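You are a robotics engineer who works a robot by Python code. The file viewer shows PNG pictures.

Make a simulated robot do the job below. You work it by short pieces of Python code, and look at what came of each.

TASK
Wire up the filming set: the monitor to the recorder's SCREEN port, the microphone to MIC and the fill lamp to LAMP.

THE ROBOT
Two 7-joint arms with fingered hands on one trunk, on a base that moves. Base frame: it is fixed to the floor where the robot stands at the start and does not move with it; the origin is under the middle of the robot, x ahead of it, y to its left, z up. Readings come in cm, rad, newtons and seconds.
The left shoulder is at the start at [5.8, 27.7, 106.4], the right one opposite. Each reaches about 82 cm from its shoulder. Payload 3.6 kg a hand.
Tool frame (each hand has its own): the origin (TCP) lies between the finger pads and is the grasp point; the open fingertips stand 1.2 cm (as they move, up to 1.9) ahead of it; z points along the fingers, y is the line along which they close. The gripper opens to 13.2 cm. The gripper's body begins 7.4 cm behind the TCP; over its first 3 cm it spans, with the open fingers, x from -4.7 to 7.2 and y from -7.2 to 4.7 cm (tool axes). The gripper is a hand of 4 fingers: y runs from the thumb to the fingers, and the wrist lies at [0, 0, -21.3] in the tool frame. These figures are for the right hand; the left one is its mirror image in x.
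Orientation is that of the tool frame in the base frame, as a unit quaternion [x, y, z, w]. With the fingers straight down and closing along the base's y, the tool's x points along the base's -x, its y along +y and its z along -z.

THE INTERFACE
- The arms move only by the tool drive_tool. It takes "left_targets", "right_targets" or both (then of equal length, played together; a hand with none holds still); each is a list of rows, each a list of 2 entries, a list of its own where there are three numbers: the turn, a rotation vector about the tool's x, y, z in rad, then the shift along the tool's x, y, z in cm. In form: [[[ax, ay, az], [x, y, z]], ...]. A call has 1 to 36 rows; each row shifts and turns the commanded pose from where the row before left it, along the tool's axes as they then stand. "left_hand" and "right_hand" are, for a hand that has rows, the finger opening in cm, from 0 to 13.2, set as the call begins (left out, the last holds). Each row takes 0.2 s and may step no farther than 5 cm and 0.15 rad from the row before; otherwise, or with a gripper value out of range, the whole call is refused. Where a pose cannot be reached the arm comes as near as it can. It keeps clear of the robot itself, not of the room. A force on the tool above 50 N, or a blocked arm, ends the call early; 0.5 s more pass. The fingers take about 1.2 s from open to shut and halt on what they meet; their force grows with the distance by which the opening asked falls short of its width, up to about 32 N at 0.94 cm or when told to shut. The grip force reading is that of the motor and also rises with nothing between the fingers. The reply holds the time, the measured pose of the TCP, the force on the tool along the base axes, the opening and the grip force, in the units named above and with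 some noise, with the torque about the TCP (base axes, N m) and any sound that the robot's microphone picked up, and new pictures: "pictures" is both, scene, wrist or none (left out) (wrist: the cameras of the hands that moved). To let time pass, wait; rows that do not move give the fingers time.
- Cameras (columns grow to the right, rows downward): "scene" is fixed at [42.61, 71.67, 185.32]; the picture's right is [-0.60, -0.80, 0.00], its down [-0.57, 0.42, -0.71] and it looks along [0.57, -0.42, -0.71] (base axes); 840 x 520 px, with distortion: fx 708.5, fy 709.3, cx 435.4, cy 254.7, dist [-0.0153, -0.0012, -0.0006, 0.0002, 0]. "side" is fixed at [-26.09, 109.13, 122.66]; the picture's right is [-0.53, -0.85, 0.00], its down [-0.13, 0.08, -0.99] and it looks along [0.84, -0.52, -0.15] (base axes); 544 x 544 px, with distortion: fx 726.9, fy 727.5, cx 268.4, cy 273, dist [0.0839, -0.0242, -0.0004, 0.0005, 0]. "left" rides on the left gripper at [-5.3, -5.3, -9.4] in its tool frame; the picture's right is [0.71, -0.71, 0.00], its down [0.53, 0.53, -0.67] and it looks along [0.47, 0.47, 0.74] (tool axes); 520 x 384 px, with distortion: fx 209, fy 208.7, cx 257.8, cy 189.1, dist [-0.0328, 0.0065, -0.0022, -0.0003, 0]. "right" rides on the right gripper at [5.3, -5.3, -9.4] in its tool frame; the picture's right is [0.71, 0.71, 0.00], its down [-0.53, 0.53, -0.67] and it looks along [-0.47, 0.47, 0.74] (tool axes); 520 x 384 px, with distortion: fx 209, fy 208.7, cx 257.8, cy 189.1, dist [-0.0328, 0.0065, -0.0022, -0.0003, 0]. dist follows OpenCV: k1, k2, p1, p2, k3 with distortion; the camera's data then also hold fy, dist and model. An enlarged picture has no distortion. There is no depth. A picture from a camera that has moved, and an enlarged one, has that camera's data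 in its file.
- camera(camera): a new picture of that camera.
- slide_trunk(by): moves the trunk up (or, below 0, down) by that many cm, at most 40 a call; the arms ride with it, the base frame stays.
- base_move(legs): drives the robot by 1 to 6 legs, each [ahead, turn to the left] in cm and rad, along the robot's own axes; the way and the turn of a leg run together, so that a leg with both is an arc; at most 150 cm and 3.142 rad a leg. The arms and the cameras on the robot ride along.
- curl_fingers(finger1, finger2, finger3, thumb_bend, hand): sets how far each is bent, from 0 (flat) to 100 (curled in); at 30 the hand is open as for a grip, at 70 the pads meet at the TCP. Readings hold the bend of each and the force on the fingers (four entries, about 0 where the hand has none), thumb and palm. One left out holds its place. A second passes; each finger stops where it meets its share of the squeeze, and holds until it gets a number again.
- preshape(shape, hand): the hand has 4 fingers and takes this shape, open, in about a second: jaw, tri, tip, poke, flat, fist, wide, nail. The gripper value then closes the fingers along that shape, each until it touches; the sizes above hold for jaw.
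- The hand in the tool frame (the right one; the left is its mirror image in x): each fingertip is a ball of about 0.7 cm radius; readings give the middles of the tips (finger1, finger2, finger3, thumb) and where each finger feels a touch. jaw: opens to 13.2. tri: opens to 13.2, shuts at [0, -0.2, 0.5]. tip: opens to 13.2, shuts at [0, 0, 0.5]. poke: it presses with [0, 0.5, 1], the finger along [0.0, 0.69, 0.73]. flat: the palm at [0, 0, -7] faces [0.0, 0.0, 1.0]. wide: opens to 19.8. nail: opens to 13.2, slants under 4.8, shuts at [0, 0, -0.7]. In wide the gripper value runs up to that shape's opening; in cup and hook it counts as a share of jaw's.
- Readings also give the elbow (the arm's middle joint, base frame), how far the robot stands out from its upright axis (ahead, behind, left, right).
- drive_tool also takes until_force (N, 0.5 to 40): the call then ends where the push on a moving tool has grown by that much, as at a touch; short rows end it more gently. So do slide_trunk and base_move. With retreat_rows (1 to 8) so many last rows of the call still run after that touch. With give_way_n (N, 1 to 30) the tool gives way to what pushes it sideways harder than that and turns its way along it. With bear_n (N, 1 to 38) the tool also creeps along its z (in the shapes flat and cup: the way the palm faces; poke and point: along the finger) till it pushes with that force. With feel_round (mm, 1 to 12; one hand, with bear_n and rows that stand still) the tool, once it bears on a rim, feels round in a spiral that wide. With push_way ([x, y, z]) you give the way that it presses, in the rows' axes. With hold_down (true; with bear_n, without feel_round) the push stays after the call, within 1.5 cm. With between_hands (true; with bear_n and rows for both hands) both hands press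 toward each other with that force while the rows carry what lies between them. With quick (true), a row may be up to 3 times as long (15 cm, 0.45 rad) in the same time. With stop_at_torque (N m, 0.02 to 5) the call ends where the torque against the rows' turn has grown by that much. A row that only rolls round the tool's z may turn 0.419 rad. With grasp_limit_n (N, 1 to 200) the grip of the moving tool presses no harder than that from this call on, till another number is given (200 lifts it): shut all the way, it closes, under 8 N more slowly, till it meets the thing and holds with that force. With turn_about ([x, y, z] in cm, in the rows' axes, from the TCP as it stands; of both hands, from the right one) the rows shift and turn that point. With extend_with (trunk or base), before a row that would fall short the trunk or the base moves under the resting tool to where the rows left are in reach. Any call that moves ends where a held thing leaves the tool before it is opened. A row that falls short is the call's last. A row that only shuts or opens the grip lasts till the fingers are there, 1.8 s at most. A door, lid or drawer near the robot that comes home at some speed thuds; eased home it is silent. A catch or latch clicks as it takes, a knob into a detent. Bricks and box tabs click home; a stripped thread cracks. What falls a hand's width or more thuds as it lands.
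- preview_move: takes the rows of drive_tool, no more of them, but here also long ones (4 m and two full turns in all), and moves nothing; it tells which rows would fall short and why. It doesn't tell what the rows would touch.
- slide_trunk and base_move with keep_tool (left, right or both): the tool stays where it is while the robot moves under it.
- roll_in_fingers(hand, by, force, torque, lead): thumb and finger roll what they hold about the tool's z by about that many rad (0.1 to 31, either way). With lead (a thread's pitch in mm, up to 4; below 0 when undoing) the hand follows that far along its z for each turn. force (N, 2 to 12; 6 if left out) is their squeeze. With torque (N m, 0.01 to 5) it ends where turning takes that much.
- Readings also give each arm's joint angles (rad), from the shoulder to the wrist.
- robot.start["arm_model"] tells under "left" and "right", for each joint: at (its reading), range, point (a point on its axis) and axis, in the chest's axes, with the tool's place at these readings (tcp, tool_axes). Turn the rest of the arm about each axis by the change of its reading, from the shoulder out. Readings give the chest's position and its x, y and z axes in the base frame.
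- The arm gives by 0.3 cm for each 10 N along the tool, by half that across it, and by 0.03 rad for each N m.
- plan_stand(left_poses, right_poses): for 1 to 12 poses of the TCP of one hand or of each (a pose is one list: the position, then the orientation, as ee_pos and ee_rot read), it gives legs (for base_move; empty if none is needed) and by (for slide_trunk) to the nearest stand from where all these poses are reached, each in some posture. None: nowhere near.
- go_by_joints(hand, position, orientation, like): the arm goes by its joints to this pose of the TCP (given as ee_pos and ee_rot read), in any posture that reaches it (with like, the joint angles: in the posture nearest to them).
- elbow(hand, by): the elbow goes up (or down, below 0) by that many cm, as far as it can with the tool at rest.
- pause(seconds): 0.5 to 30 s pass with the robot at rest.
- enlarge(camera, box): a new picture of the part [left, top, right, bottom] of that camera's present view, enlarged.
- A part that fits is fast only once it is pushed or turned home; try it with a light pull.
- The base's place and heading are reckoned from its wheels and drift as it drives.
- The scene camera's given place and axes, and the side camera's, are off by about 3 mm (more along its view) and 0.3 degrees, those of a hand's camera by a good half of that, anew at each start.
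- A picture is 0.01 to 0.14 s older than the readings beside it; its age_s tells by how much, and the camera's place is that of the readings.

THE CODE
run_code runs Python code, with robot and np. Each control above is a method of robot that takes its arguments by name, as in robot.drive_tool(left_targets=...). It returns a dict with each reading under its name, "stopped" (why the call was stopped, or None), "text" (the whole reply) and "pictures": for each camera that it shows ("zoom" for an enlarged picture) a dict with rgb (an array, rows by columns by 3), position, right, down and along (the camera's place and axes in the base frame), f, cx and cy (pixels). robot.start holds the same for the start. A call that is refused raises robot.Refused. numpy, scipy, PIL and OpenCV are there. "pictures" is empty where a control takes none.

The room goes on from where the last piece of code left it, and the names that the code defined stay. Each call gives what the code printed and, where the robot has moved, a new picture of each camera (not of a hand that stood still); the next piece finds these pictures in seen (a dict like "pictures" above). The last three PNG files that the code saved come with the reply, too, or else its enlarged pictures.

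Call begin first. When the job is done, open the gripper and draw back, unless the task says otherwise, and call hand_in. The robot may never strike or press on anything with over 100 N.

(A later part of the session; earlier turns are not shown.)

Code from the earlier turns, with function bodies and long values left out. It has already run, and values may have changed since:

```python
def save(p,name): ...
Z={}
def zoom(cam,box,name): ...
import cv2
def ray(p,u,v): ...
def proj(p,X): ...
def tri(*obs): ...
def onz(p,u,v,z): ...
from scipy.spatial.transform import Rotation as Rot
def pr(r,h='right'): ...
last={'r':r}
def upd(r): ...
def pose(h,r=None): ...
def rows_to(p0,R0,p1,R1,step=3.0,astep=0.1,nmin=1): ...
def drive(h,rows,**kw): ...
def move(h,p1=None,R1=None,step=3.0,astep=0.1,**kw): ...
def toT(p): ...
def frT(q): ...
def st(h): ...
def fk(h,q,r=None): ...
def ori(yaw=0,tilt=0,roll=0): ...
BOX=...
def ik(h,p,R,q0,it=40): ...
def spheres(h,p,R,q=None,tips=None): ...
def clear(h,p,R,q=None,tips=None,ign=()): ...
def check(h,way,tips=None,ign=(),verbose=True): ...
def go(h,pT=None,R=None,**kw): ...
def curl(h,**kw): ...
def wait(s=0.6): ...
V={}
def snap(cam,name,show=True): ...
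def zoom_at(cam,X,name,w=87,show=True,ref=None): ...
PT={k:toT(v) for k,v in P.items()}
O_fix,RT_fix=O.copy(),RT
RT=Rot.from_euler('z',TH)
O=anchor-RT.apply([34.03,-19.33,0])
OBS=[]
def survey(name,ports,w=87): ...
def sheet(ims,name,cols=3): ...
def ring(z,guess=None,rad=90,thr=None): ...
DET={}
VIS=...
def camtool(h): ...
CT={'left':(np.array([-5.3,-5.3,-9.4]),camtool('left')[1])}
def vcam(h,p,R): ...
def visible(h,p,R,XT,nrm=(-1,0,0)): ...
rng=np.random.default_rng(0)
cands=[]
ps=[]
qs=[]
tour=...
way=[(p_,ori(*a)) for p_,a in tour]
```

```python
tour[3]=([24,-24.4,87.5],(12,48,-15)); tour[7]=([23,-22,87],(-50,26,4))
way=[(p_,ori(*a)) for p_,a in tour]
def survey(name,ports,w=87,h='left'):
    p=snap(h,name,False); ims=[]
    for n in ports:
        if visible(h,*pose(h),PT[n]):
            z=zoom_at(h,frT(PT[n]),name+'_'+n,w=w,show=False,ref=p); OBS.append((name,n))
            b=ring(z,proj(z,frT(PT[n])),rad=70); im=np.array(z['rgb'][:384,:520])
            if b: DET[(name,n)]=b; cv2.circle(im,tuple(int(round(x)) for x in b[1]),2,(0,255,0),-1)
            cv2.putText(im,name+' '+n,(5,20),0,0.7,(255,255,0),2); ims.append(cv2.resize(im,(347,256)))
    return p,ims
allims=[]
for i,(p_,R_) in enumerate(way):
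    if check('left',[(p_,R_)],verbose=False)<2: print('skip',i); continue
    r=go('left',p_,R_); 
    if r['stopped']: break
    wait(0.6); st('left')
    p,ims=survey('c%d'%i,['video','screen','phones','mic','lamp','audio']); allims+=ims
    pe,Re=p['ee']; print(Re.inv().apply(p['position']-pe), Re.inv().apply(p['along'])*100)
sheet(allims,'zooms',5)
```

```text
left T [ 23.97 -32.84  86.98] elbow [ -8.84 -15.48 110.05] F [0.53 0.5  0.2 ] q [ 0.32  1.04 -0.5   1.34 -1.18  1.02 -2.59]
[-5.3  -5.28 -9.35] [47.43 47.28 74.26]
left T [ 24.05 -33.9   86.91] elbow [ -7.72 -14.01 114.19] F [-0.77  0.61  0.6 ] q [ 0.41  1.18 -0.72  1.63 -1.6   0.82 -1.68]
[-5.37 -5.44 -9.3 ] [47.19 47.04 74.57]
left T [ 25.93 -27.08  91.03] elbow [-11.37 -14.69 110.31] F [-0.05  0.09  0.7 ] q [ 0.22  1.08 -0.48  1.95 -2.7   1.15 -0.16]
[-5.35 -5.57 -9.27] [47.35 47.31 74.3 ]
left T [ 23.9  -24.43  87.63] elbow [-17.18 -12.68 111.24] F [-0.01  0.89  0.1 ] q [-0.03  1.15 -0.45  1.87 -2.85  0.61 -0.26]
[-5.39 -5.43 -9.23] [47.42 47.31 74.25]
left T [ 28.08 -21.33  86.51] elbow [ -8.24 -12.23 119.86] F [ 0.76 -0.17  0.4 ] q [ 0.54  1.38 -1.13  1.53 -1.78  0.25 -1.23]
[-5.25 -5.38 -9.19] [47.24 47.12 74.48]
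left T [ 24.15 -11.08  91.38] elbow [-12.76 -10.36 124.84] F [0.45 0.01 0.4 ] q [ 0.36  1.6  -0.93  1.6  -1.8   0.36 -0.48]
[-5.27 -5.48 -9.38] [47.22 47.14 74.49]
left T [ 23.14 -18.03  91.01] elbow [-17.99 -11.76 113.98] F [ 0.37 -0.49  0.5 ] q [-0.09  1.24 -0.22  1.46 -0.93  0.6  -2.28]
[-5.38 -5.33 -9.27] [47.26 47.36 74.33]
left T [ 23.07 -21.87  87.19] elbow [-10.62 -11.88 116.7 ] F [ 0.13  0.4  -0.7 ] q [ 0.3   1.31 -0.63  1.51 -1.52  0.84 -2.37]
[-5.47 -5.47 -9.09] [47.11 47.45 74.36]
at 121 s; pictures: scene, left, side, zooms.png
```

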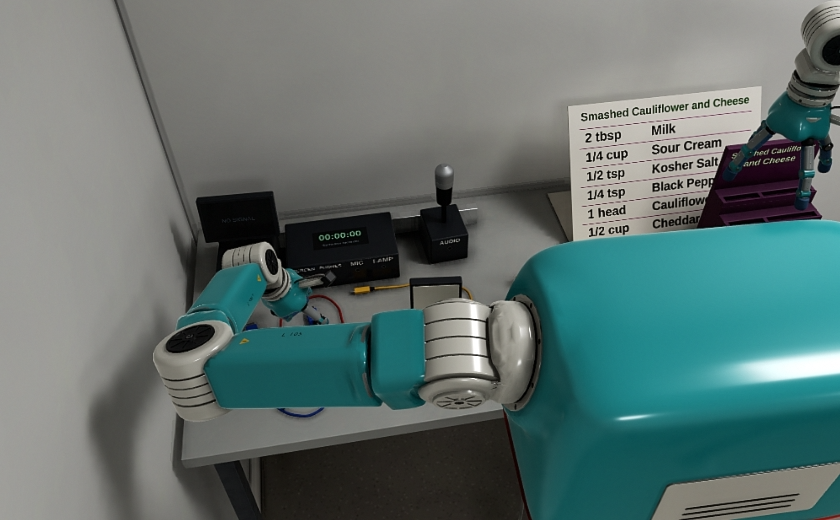

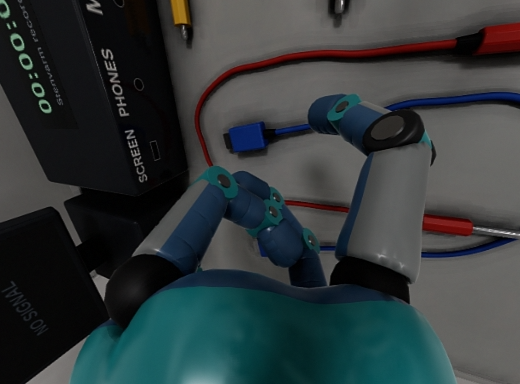

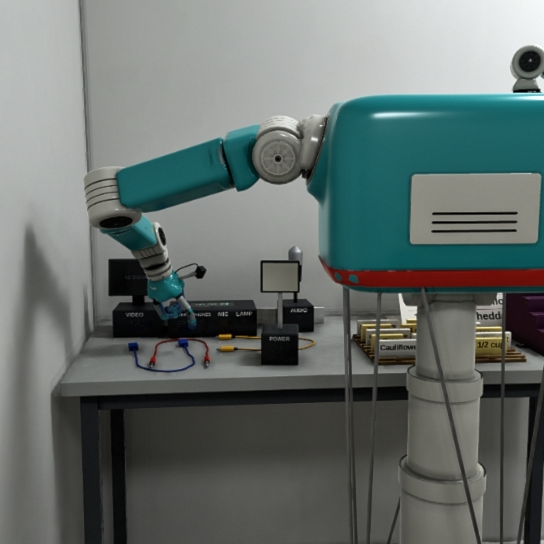

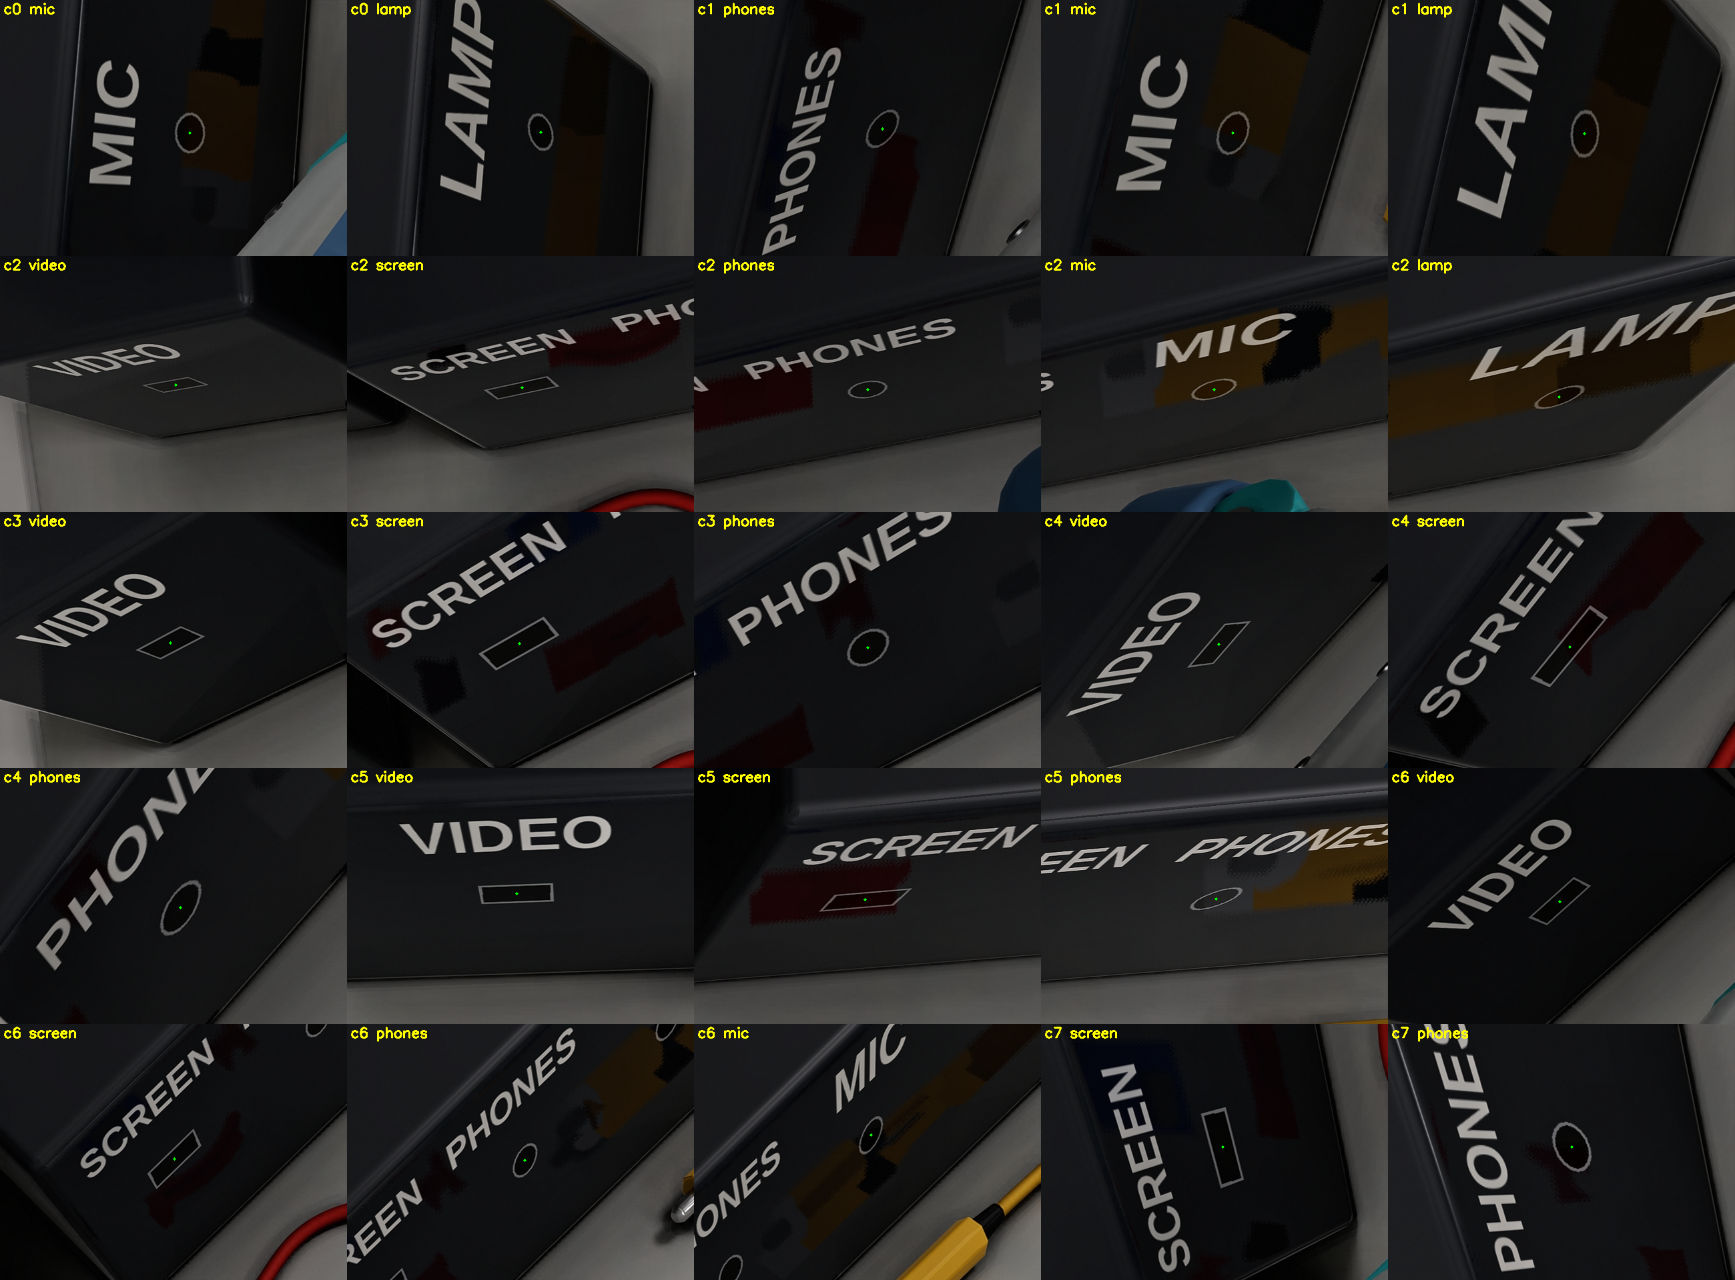

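View /workdir/runs/start0/zooms.png

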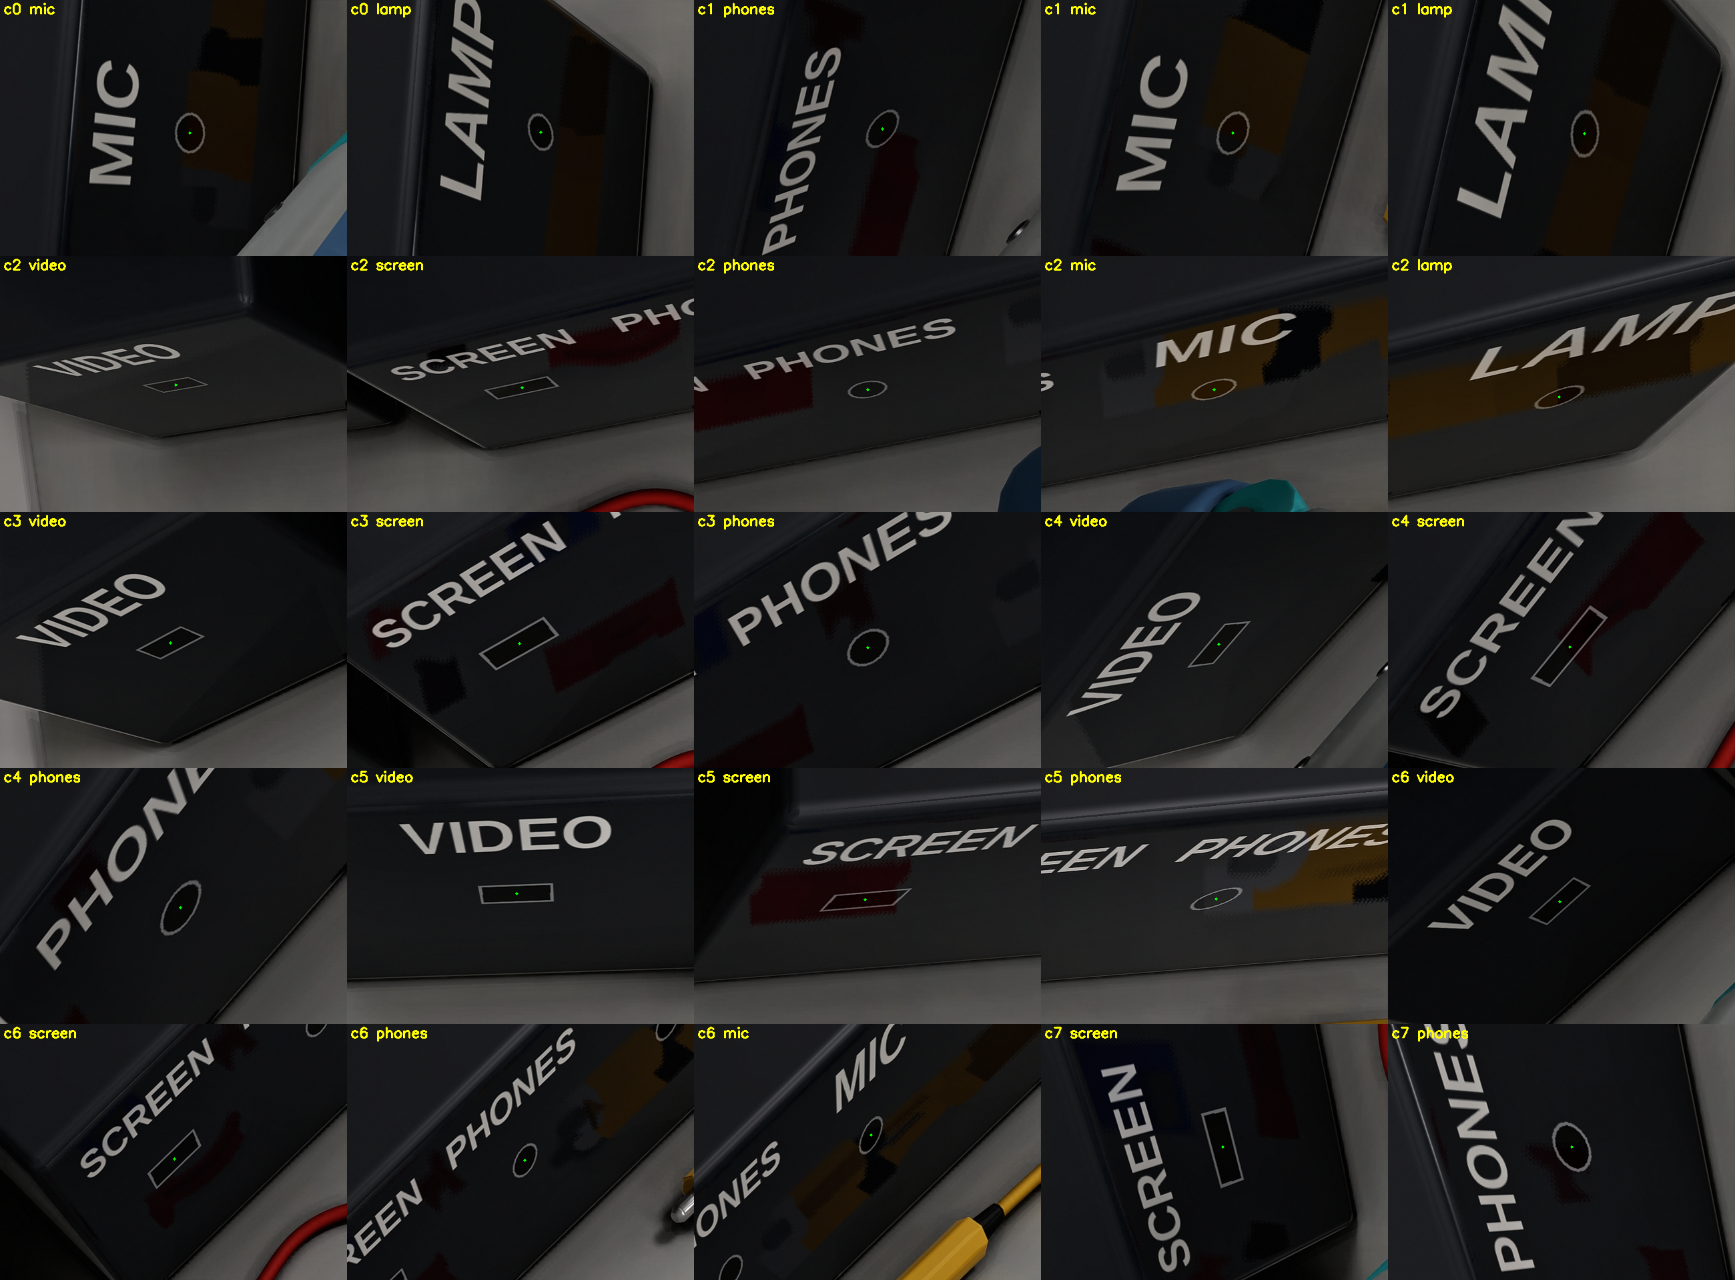

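```python
from scipy.optimize import least_squares
def corr(p,x):
    A=np.array([p['right'],p['down'],p['along']],float); U,_,Vt=np.linalg.svd(A); A=U@Vt
    q=dict(p); q['position']=np.array(p['position'])+A.T@x[:3]; B=(A.T@Rot.from_rotvec(x[3:6]).as_matrix()).T
    q['right'],q['down'],q['along']=B; return q
names=['video','screen','phones','mic','lamp']
def res(x,prior=True):
    out=[]
    for (s,n),b in DET.items():
        if n not in names: continue
        z=corr(Z[s+'_'+n],x[:6]); X=frT(x[6+3*names.index(n):9+3*names.index(n)])
        d=(X-z['position'])@z['along']
        out+=list((proj(z,X)-b[1])/z['f']*d/0.03)
    if prior: out+=list(x[:3]/0.2)+list(x[3:6]/0.004)
    return np.array(out)
x0=np.r_[np.zeros(6),np.concatenate([PT[n] for n in names])]
sol=least_squares(res,x0); x=sol.x
cov=np.linalg.inv(sol.jac.T@sol.jac); sd=np.sqrt(np.diag(cov))
np.set_printoptions(precision=3)
print(x[:6],sd[:6]); 
for i,n in enumerate(names): print(n,x[6+3*i:9+3*i],sd[6+3*i:9+3*i])
rr=res(x,False).reshape(-1,2)*0.03; print('rms cm',rr.std())
for k,e in zip(DET,rr): print(k,e,end='; ')
```

```text
[ 0.101  0.028  0.157 -0.004 -0.005 -0.004] [0.038 0.038 0.03  0.002 0.001 0.001]
video [ 35.402 -10.954  83.97 ] [0.029 0.026 0.034]
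screen [ 33.866 -22.268  83.942] [0.027 0.019 0.037]
phones [ 33.869 -27.456  83.895] [0.025 0.02  0.037]
mic [ 33.943 -32.646  83.745] [0.029 0.021 0.045]
lamp [ 34.02  -37.943  83.565] [0.053 0.031 0.079]
rms cm 0.05124694534184315
('s1', 'video') [-0.04  -0.089]; ('s2', 'video') [-0.016  0.047]; ('s2', 'screen') [-0.011  0.04 ]; ('s3', 'video') [ 0.085 -0.068]; ('s3', 'screen') [ 0.063 -0.09 ]; ('s3', 'phones') [ 0.076 -0.091]; ('s3', 'mic') [ 0.047 -0.038]; ('s4', 'phones') [0.019 0.028]; ('s4', 'mic') [0.03 0.07]; ('s5', 'mic') [0.039 0.001]; ('s5', 'lamp') [ 0.055 -0.014]; ('c0', 'mic') [-0.038 -0.063]; ('c0', 'lamp') [ 0.012 -0.014]; ('c1', 'phones') [-0.095 -0.008]; ('c1', 'mic') [-0.088  0.002]; ('c1', 'lamp') [-0.067  0.001]; ('c2', 'video') [-0.072  0.055]; ('c2', 'screen') [-0.041  0.028]; ('c2', 'phones') [-0.021  0.037]; ('c2', 'mic') [-0.038  0.019]; ('c2', 'lamp') [-0.024  0.009]; ('c3', 'video') [0.05  0.033]; ('c3', 'screen') [0.029 0.01 ]; ('c3', 'phones') [0.033 0.027]; ('c4', 'video') [-0.058  0.   ]; ('c4', 'screen') [-0.046 -0.039]; ('c4', 'phones') [-0.021 -0.048]; ('c5', 'video') [-0.053  0.068]; ('c5', 'screen') [-0.004  0.026]; ('c5', 'phones') [-0.017  0.025]; ('c6', 'video') [ 0.024 -0.067]; ('c6', 'screen') [ 0.026 -0.088]; ('c6', 'phones') [ 0.036 -0.065]; ('c6', 'mic') [-0.006  0.033]; ('c7', 'screen') [0.056 0.1  ]; ('c7', 'phones') [0.079 0.126];
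at 121 s; pictures: none, as the robot has not moved
```

```python
def orth(A):
    U,_,Vt=np.linalg.svd(np.array(A,float)); return U@Vt
views=sorted({s for s,n in DET})
# nominal camera in the tool frame, mean over views
cs=[];As=[]
for s in views:
    p=V[s]; pe,Re=p['ee']; cs.append(Re.inv().apply(p['position']-pe)); As.append([Re.inv().apply(p[k]) for k in('right','down','along')])
print(np.mean(cs,0),np.std(cs,0)); print(orth(np.mean(As,0)))
CT['left']=(np.mean(cs,0),orth(np.mean(As,0)))
def toolpose(p,h='left'):
    # mean of the two readings of the tool pose: the camera's and the TCP's
    c,A=CT[h]; Rc=Rot.from_matrix(orth([p['right'],p['down'],p['along']]).T@A); pc=np.array(p['position'])-Rc.apply(c)
    pe,Re=p['ee']; return (pc+pe)/2, Rot.concatenate([Rc,Re]).mean(), pc-pe,(Re.inv()*Rc).as_rotvec()
D=np.array([np.r_[toolpose(V[s])[2:]] for s in views]); print(D.std(0))
def mkcam(z,pt,Rt,x,h='left'):
    c,A=CT[h]; q=dict(z); q['position']=pt+Rt.apply(c); q['right'],q['down'],q['along']=Rt.apply(A); return corr(q,x)
TP={s:toolpose(V[s])[:2] for s in views}
def res2(x,prior=True,samez=False,fs=True):
    out=[]; nv=len(views); o=7+3*len(names)
    for (s,n),b in DET.items():
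        if n not in names: continue
        k=views.index(s); e=x[o+6*k:o+6*k+6]; pt,Rt=TP[s]
        z=mkcam(Z[s+'_'+n],pt+e[:3],Rt*Rot.from_rotvec(e[3:]),x[:6]); z['f']=z['f']*(1+x[6]); X=frT(x[7+3*names.index(n):10+3*names.index(n)])
        out+=list((proj(z,X)-b[1])/0.8)
    if prior:
        out+=list(x[:3]/0.2)+list(x[3:6]/0.003)+[x[6]/(0.005 if fs else 1e-6)]+list((x[o:].reshape(-1,6)/np.r_[[0.04]*3,[0.0015]*3]).ravel())
        if samez: zz=x[9:o:3]; out+=list((zz-zz.mean())/0.005)
    return np.array(out)
for samez,fs in [(False,False),(False,True),(True,True),(True,False)]:
    x0=np.r_[np.zeros(7),np.concatenate([PT[n] for n in names]),np.zeros(6*len(views))]
    sol=least_squares(res2,x0,kwargs=dict(samez=samez,fs=fs),x_scale='jac'); x=sol.x; sd=np.sqrt(np.diag(np.linalg.inv(sol.jac.T@sol.jac)))
    print(samez,fs,'cost',2*sol.cost,x[:3],x[3:7]*1000,sd[:3]); 
    for i,n in enumerate(names): print(n,x[7+3*i:10+3*i],sd[7+3*i:10+3*i])
    print('px rms',res2(x,False).std()*0.8, 'view corr',x[7+3*len(names):].reshape(-1,6).std(0))
```

```text
[-5.344 -5.387 -9.242] [0.068 0.087 0.082]
[[ 0.707 -0.707 -0.001]
 [ 0.526  0.526 -0.668]
 [ 0.473  0.472  0.744]]
[0.059 0.097 0.075 0.002 0.001 0.001]
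False False cost 28.885699619824177 [0.002 0.185 0.134] [ 0.245 -0.433 -0.47   0.   ] [0.044 0.046 0.056]
video [ 35.365 -10.966  83.974] [0.053 0.042 0.062]
screen [ 33.778 -22.237  83.97 ] [0.043 0.036 0.058]
phones [ 33.758 -27.42   83.974] [0.044 0.037 0.061]
mic [ 33.739 -32.615  83.974] [0.049 0.04  0.071]
lamp [ 33.741 -37.82   83.93 ] [0.058 0.049 0.085]
px rms 0.17815481219127446 view corr [0.03  0.024 0.032 0.    0.    0.   ]
False True cost 28.796721660001957 [0.005 0.186 0.12 ] [ 0.286 -0.523 -0.43   1.025] [0.046 0.046 0.072]
video [ 35.364 -10.968  83.97 ] [0.053 0.043 0.063]
screen [ 33.777 -22.238  83.969] [0.043 0.036 0.058]
phones [ 33.756 -27.42   83.972] [0.044 0.037 0.061]
mic [ 33.738 -32.616  83.971] [0.049 0.04  0.071]
lamp [ 33.74  -37.821  83.927] [0.058 0.049 0.086]
px rms 0.17714122143970112 view corr [0.03  0.024 0.032 0.    0.    0.   ]
True True cost 29.895629074903404 [0.004 0.193 0.123] [ 0.755 -0.591 -0.365  0.987] [0.042 0.043 0.071]
video [ 35.369 -10.966  83.971] [0.051 0.042 0.058]
screen [ 33.778 -22.237  83.97 ] [0.043 0.036 0.057]
phones [ 33.759 -27.421  83.971] [0.043 0.037 0.057]
mic [ 33.739 -32.616  83.971] [0.044 0.04  0.058]
lamp [ 33.715 -37.811  83.97 ] [0.048 0.046 0.058]
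px rms 0.18520496656987845 view corr [0.03  0.024 0.033 0.    0.001 0.   ]
True False cost 29.983029706072035 [0.    0.193 0.136] [ 0.713 -0.467 -0.396  0.   ] [0.04  0.043 0.055]
video [ 35.37  -10.964  83.973] [0.051 0.042 0.057]
screen [ 33.779 -22.237  83.973] [0.042 0.036 0.057]
phones [ 33.76  -27.42   83.973] [0.043 0.037 0.057]
mic [ 33.74  -32.616  83.974] [0.044 0.04  0.057]
lamp [ 33.716 -37.81   83.972] [0.047 0.046 0.057]
px rms 0.1858759136591657 view corr [0.03  0.024 0.032 0.    0.001 0.001]
at 121 s; pictures: none, as the robot has not moved
```

```python
XC={'left':x[:6].copy(),'right':np.zeros(6)}
for i,n in enumerate(names): PT[n]=x[7+3*i:10+3*i].copy()
def cc(z):
    if isinstance(z,str): z=Z[z]
    h=z.get('cam')
    if h not in('left','right'): return z
    pt,Rt=toolpose(z,h)[:2]; return mkcam(z,pt,Rt,XC[h],h)
def ct(z):
    # camera in the tool frame
    if isinstance(z,str): z=Z[z]
    h=z['cam']; return mkcam(z,np.zeros(3),Rot.identity(),XC[h],h)
def zbox(cam,u,v,w,name,show=True):
    W,H={'scene':(840,520),'side':(544,544)}.get(cam,(520,384)); hh=w*H/W
    l=int(round(np.clip(u-w/2,0,W-w))); t=int(round(np.clip(v-hh/2,0,H-hh-0.5)))
    z=robot.enlarge(camera=cam,box=[l,t,l+int(w),t+int(round(hh))])['pictures']['zoom']; z['cam']=cam
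    if cam in('left','right'): z['ee']=pose(cam)
    Z[name]=z
    if show: save(z,name+'.png')
    return z
def bright(im,g=0.65): return (255*(np.asarray(im)/255.)**g).astype(np.uint8)
a=zbox('left',250,138,87,'c7_blue',False); b=zbox('left',465,228,110,'c7_red',False); c=zbox('left',182,25,87,'c7_yel',False)
sheet([bright(a['rgb']),bright(b['rgb']),bright(c['rgb'])],'zz',3)
```

```text
at 121 s; pictures: zz.png
```

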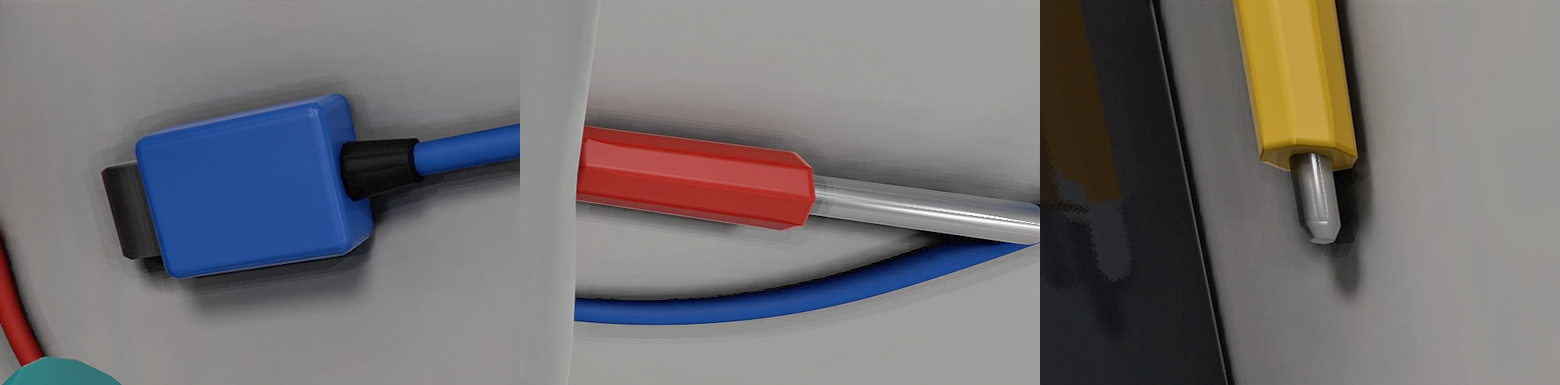

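```python
def rectify(z,c0,ex,ey,w,h,s=200):
    z=cc(z); xs=(np.arange(int(w*s))+0.5)/s-w/2; ys=(np.arange(int(h*s))+0.5)/s-h/2
    G=np.array(c0,float)+xs[None,:,None]*np.array(ex,float)+ys[:,None,None]*np.array(ey,float)
    X=RT.apply(G.reshape(-1,3))+O; d=X-z['position']; x_=d@z['right']/(d@z['along']); y_=d@z['down']/(d@z['along'])
    if 'dist' in z:
        k1,k2,p1,p2,k3=z['dist']; r2=x_*x_+y_*y_; sc=1+k1*r2+k2*r2*r2
        x_,y_=x_*sc+2*p1*x_*y_+p2*(r2+2*x_*x_), y_*sc+p1*(r2+2*y_*y_)+2*p2*x_*y_
    mx=(z['cx']+z['f']*x_).reshape(G.shape[:2]).astype(np.float32); my=(z['cy']+z.get('fy',z['f'])*y_).reshape(G.shape[:2]).astype(np.float32)
    return cv2.remap(np.ascontiguousarray(z['rgb']),mx,my,cv2.INTER_CUBIC)
ims=[bright(rectify(n,PT[n.split('_')[1]],(0,-1,0),(0,0,-1),2.4,1.4)) for n in ['c5_video','s1_video','s2_screen','c7_screen','c1_mic','c1_lamp']]
sheet(ims,'zz',3)
```

```text
at 121 s; pictures: zz.png
```

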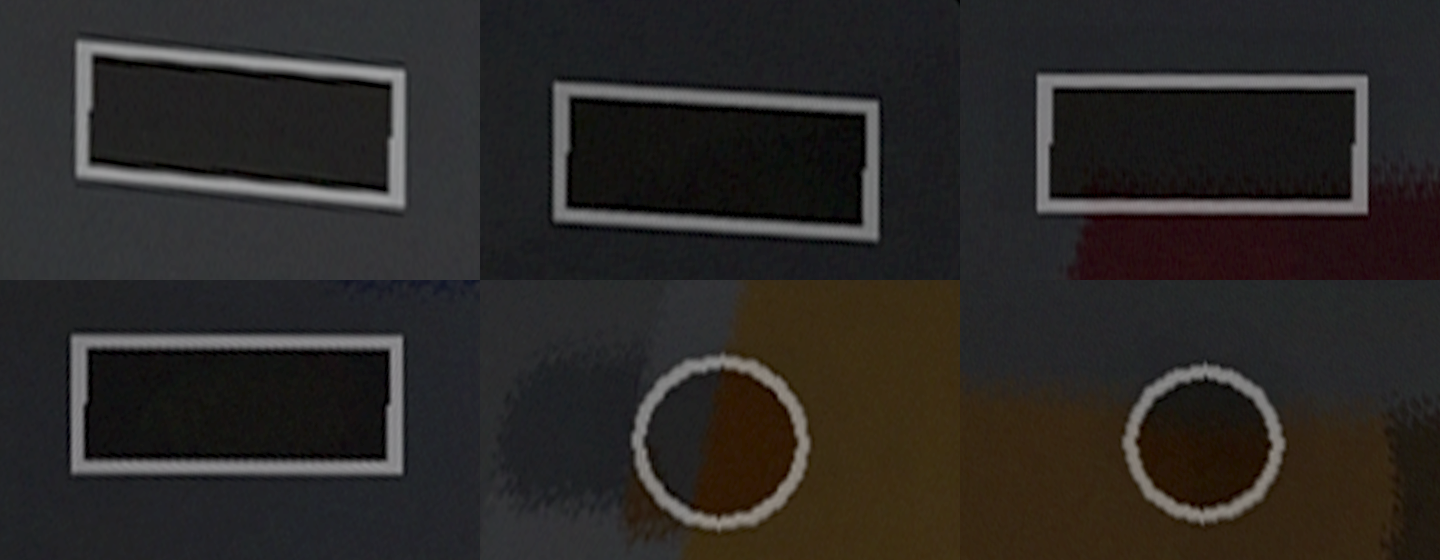

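```python
def look(h,XT,R,d=14,px=(260,100)):
    c,A=CT[h]; v=A[2]+A[0]*(px[0]-257.8)/209+A[1]*(px[1]-189.1)/209; v/=np.linalg.norm(v)
    return toT(frT(XT)-R.apply(c+d*v))
PL=dict(b1=[25,-11.2,80.6],b2=[25,-22.8,80.6],r1=[11,-16.9,80.6],r2=[11,-28.5,80.6],y1=[31.3,-33.2,80.6],y2=[19.8,-33,80.6])
tour=[('b1',ori(0,15)),('r1',ori(0,5)),('r2',ori(-10,0)),('b2',ori(0,15)),('y2',ori(-20,10)),('y1',ori(-10,20))]
way=[(look('left',PL[n],R,17),R) for n,R in tour]
check('left',way)
```

```text
[21.935 -9.575 86.866] clear (4.1, 'wrist', 'wall') ikerr 0.0 elbow [-10.258 -11.63  118.49 ] q [ 0.357  1.36  -0.693  1.319 -1.678  0.925 -1.534]
[  9.069 -15.275  87.303] clear (2.5, 'elbow', 'wall') ikerr 0.0 elbow [-15.55   -9.677 125.506] q [ 0.096  1.64  -0.71   1.843 -1.721  0.87  -1.181]
[  9.964 -26.667  87.446] clear (2.6, 'elbow', 'wall') ikerr 0.0 elbow [-11.662 -10.935 119.835] q [ 0.308  1.426 -0.765  2.02  -1.909  1.209 -1.013]
[ 21.935 -21.175  86.866] clear (3.8, 'elbow', 'wall') ikerr 0.0 elbow [ -9.392 -12.292 117.071] q [ 0.38   1.305 -0.712  1.659 -1.971  1.022 -1.082]
[ 18.    -30.615  87.11 ] clear (2.9, 'cam', 'lamph') ikerr 0.0 elbow [ -7.992 -13.087 116.253] q [ 0.441  1.261 -0.793  1.888 -2.008  1.158 -1.173]
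[ 28.037 -30.974  86.575] clear (3.8, 'mid3', 'lampb') ikerr 0.0 elbow [ -4.066 -16.461 112.998] q [ 0.55   1.078 -0.777  1.606 -2.126  1.069 -1.108]
at 121 s; pictures: none, as the robot has not moved
```

```python
curl('left',finger2=30,thumb_bend=30)
ims=[]
for (n,R),(p_,_) in zip(tour,way):
    r=go('left',p_,R); wait(0.6)
    p=snap('left','p_'+n,False)
    z=zoom_at('left',frT(PL[n]),'pz_'+n,w=150,show=False,ref=p)
    ims.append(bright(rectify(z,[PL[n][0],PL[n][1],80.65],(0,-1,0),(-1,0,0),10,10,50),0.8))
st('left')
sheet(ims,'zz',3)
```

```text
left T [ 28.068 -31.071  86.61 ] elbow [ -3.721 -16.504 113.42 ] F [ 0.004 -0.224  0.3  ] q [ 0.567  1.086 -0.796  1.606 -2.112  1.07  -1.101]
at 136 s; pictures: scene, left, side, zz.png
```

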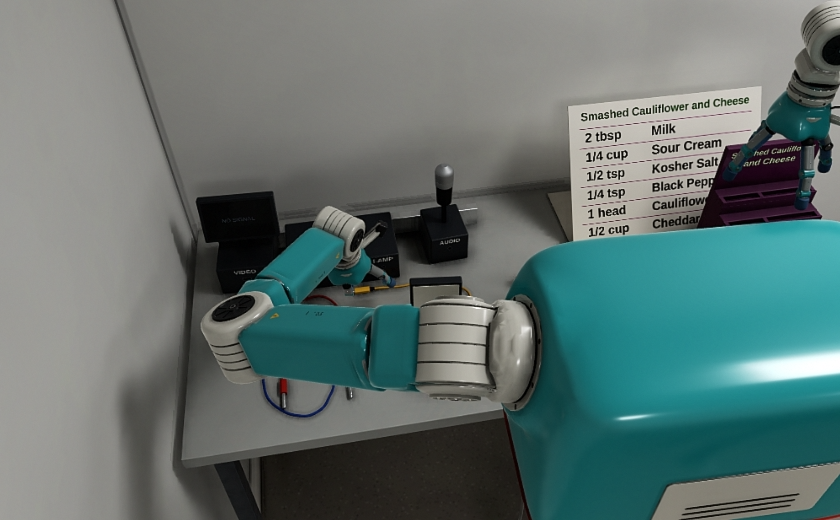

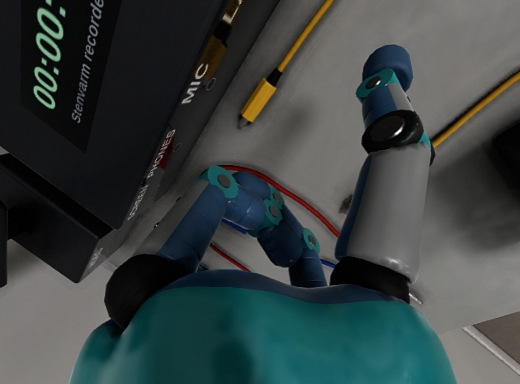

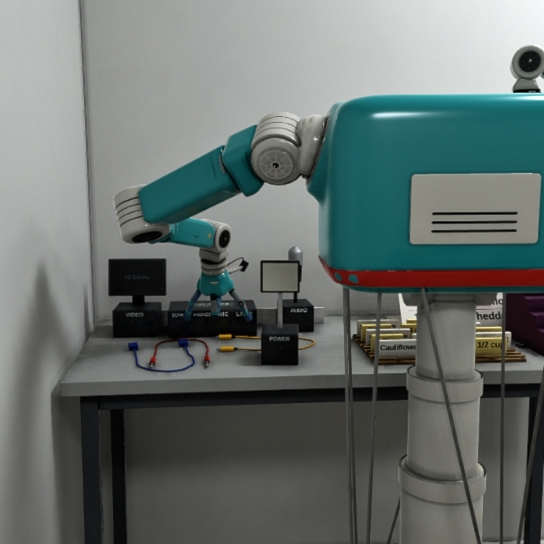

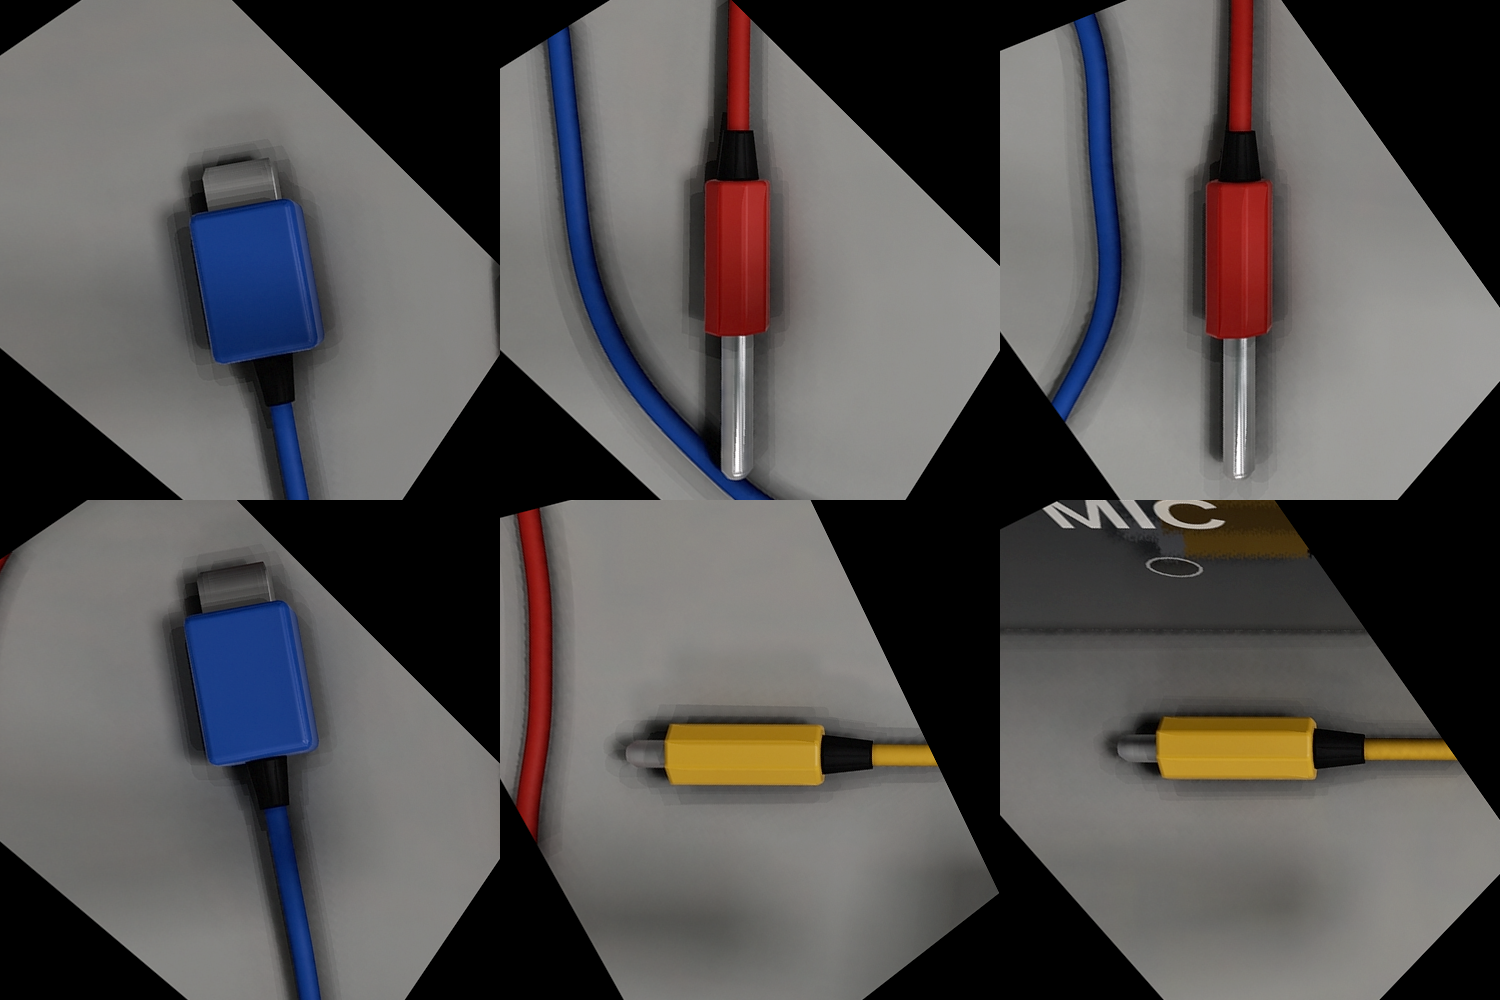

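```python
def toF(X): return RT_fix.inv().apply(np.array(X,float)-O_fix)
def path(pts):
    Q=np.array([toF(onz(n,u,v,80.3)) for n,u,v in pts]); return Q[:,:2],np.linalg.norm(np.diff(Q,axis=0),axis=1).sum()
Q,Lh=path([('b1',183,354),('b1',300,346),('b1',365,335),('b1',640,352),('b1',670,372),('b1',686,415),('b1',672,465),('b1',630,515),('b2',612,115),('b2',382,156),('b2',222,172)]); print(np.round(Q,1).tolist(),Lh)
Q,Lh=path([('z1',315,415),('z1',312,330),('z1',313,305),('z1',330,285),('z1',380,270),('z1',408,282),('z1',425,315),('z1',430,360),('z1',435,398)]); print(np.round(Q,1).tolist(),Lh)
Q,Lh=path([('z1',264,358),('z1',275,410),('z1',283,455),('z1',305,480),('z1',345,492),('z1',385,478),('z1',408,440),('z1',402,395),('z1',388,365),('z1',377,326)]); print(np.round(Q,1).tolist(),Lh)
for n,(u,v) in dict(lampTopBL=(385,92),lampTopBR=(607,84),lampTopFL=(392,318),lampTopFR=(626,305)).items(): print(n,toF(onz('b2',u,v,86.7)))
```

```text
[[32.1, -35.1], [31.8, -39.6], [31.9, -42.2], [29.1, -52.5], [27.9, -53.4], [25.7, -53.5], [23.3, -52.5], [21.2, -50.5], [20.6, -49.7], [20.2, -41.0], [20.5, -35.2]] 42.528683419810456
[[14.3, -16.5], [25.0, -16.5], [28.4, -16.7], [30.9, -18.6], [32.1, -23.9], [29.8, -26.7], [25.0, -28.1], [19.0, -28.1], [14.3, -28.2]] 42.032637361178445
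[[22.2, -11.7], [15.6, -12.7], [10.2, -13.4], [7.1, -15.4], [5.1, -19.0], [6.0, -22.8], [9.8, -25.2], [15.2, -25.0], [19.1, -23.9], [24.4, -23.1]] 43.12808262224235
lampTopBL [ 17.866 -40.899  86.7  ]
lampTopBR [ 16.856 -48.59   86.7  ]
lampTopFL [  8.25  -39.629  86.7  ]
lampTopFR [  7.406 -47.336  86.7  ]
at 136 s; pictures: none, as the robot has not moved
```

```python
BOX['lampb']=([7.2,-48.8,80],[17.9,-39.5,86.8]); BOX['rec']=([33.7,-41.1,80],[46.3,-19.1,87.1]); BOX['monb']=([35.1,-16.4,80],[46.3,-5.6,86.8])
PIN=np.array([0,0,0.5])
def tcp_for(XT,R): return toT(frT(XT)-R.apply(PIN))
def pin(h='left'):
    p,R=pose(h); return toT(p+R.apply(PIN))
def gop(XT,R=None,h='left',fix=False,**kw):
    R=pose(h)[1] if R is None else R
    r=go(h,tcp_for(XT,R),R,**kw)
    return r
def chk(way,h='left',**kw): return check(h,[(tcp_for(X,R),R) for X,R in way],**kw)
def F(r=None,h='left'):
    r=r or last['r']; return RT.inv().apply(r.get(h+'_mean force',r[h+'_contact_force']))
r=curl('left',finger2=61,thumb_bend=61); r=wait(0.6); pr(r,'left')
way=[([22,-29,89],ori(40,5)),([19.7,-32.6,84],ori(90,0)),([19.7,-32.6,80.7],ori(90,0))]
chk(way,ign=('table',))
```

```text
fingers [100.0, 61.0, 89.0, 62.0] [[1.68, 0.06, -4.2], [0.03, 2.09, 0.57], [-1.16, -0.04, -2.31], [0.04, -1.78, 0.27]] 3.68 [0.1, 0.1, 0.0, 0.1, 0.0, 0.1] None
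[ 21.967 -29.028  89.498] clear (5.2, 'kn0', 'rec') ikerr 0.0 elbow [ -4.371 -15.829 113.89 ] q [ 0.545  1.108 -0.68   1.703 -2.031  1.476 -0.247]
[ 19.7 -32.6  84.5] clear (3.3, 'wrist', 'lamph') ikerr 0.0 elbow [ -5.289 -18.293 108.743] q [ 0.44   0.942 -0.604  1.666 -2.123  1.521  0.606]
[ 19.7 -32.6  81.2] clear (2.6, 'wrist', 'lamph') ikerr 0.0 elbow [ -5.463 -19.182 107.456] q [ 0.424  0.898 -0.636  1.588 -2.167  1.455  0.575]
at 138 s; pictures: scene, left, side
```

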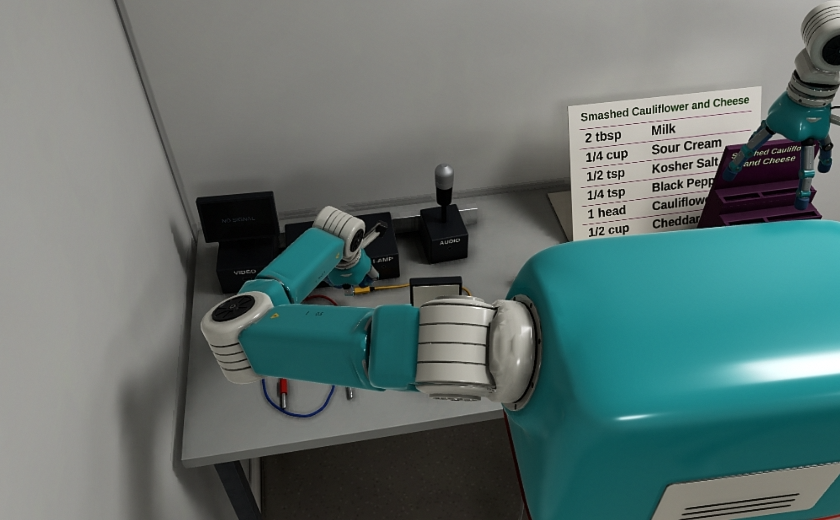

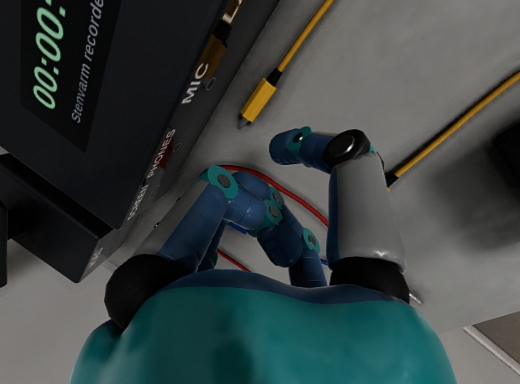

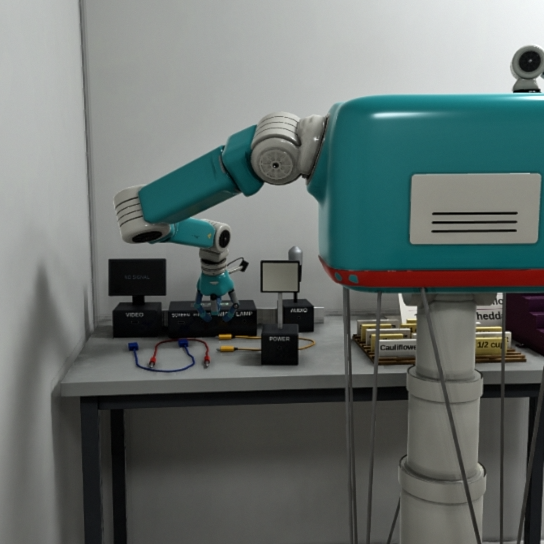

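```python
gop(*way[0]); gop(*way[1]); wait(0.5); print(pin()); st('left')
r=curl('left',finger2=58,thumb_bend=58); r=wait(0.6); pr(r,'left')
r=curl('left',finger2=61,thumb_bend=61); r=wait(0.6); pr(r,'left')
z=zbox('side',228,330,91,'d1'); 
p=snap('left','w1',False); z=zoom_at('left',frT([19.7,-32.9,80.6]),'w1z',w=150,ref=p)
```

```text
[ 19.851 -32.543  83.87 ]
left T [ 19.849 -32.542  84.37 ] elbow [ -5.062 -17.912 109.24 ] F [ 0.809 -0.255 -0.3  ] q [ 0.45   0.958 -0.625  1.674 -2.11   1.504  0.616]
fingers [100.0, 57.0, 89.0, 58.0] [[1.68, 0.06, -4.2], [-0.05, 2.87, 0.5], [-1.16, -0.04, -2.31], [0.01, -2.44, 0.32]] 3.99 [0.0, 0.1, 0.0, 0.0, 0.0, 0.0] None
fingers [100.0, 61.0, 89.0, 62.0] [[1.68, 0.06, -4.2], [0.03, 2.09, 0.5], [-1.16, -0.04, -2.31], [0.04, -1.94, 0.37]] 3.73 [0.0, 0.1, 0.0, 0.1, 0.0, 0.1] None
at 146 s; pictures: scene, left, side, d1.png, w1z.png
```

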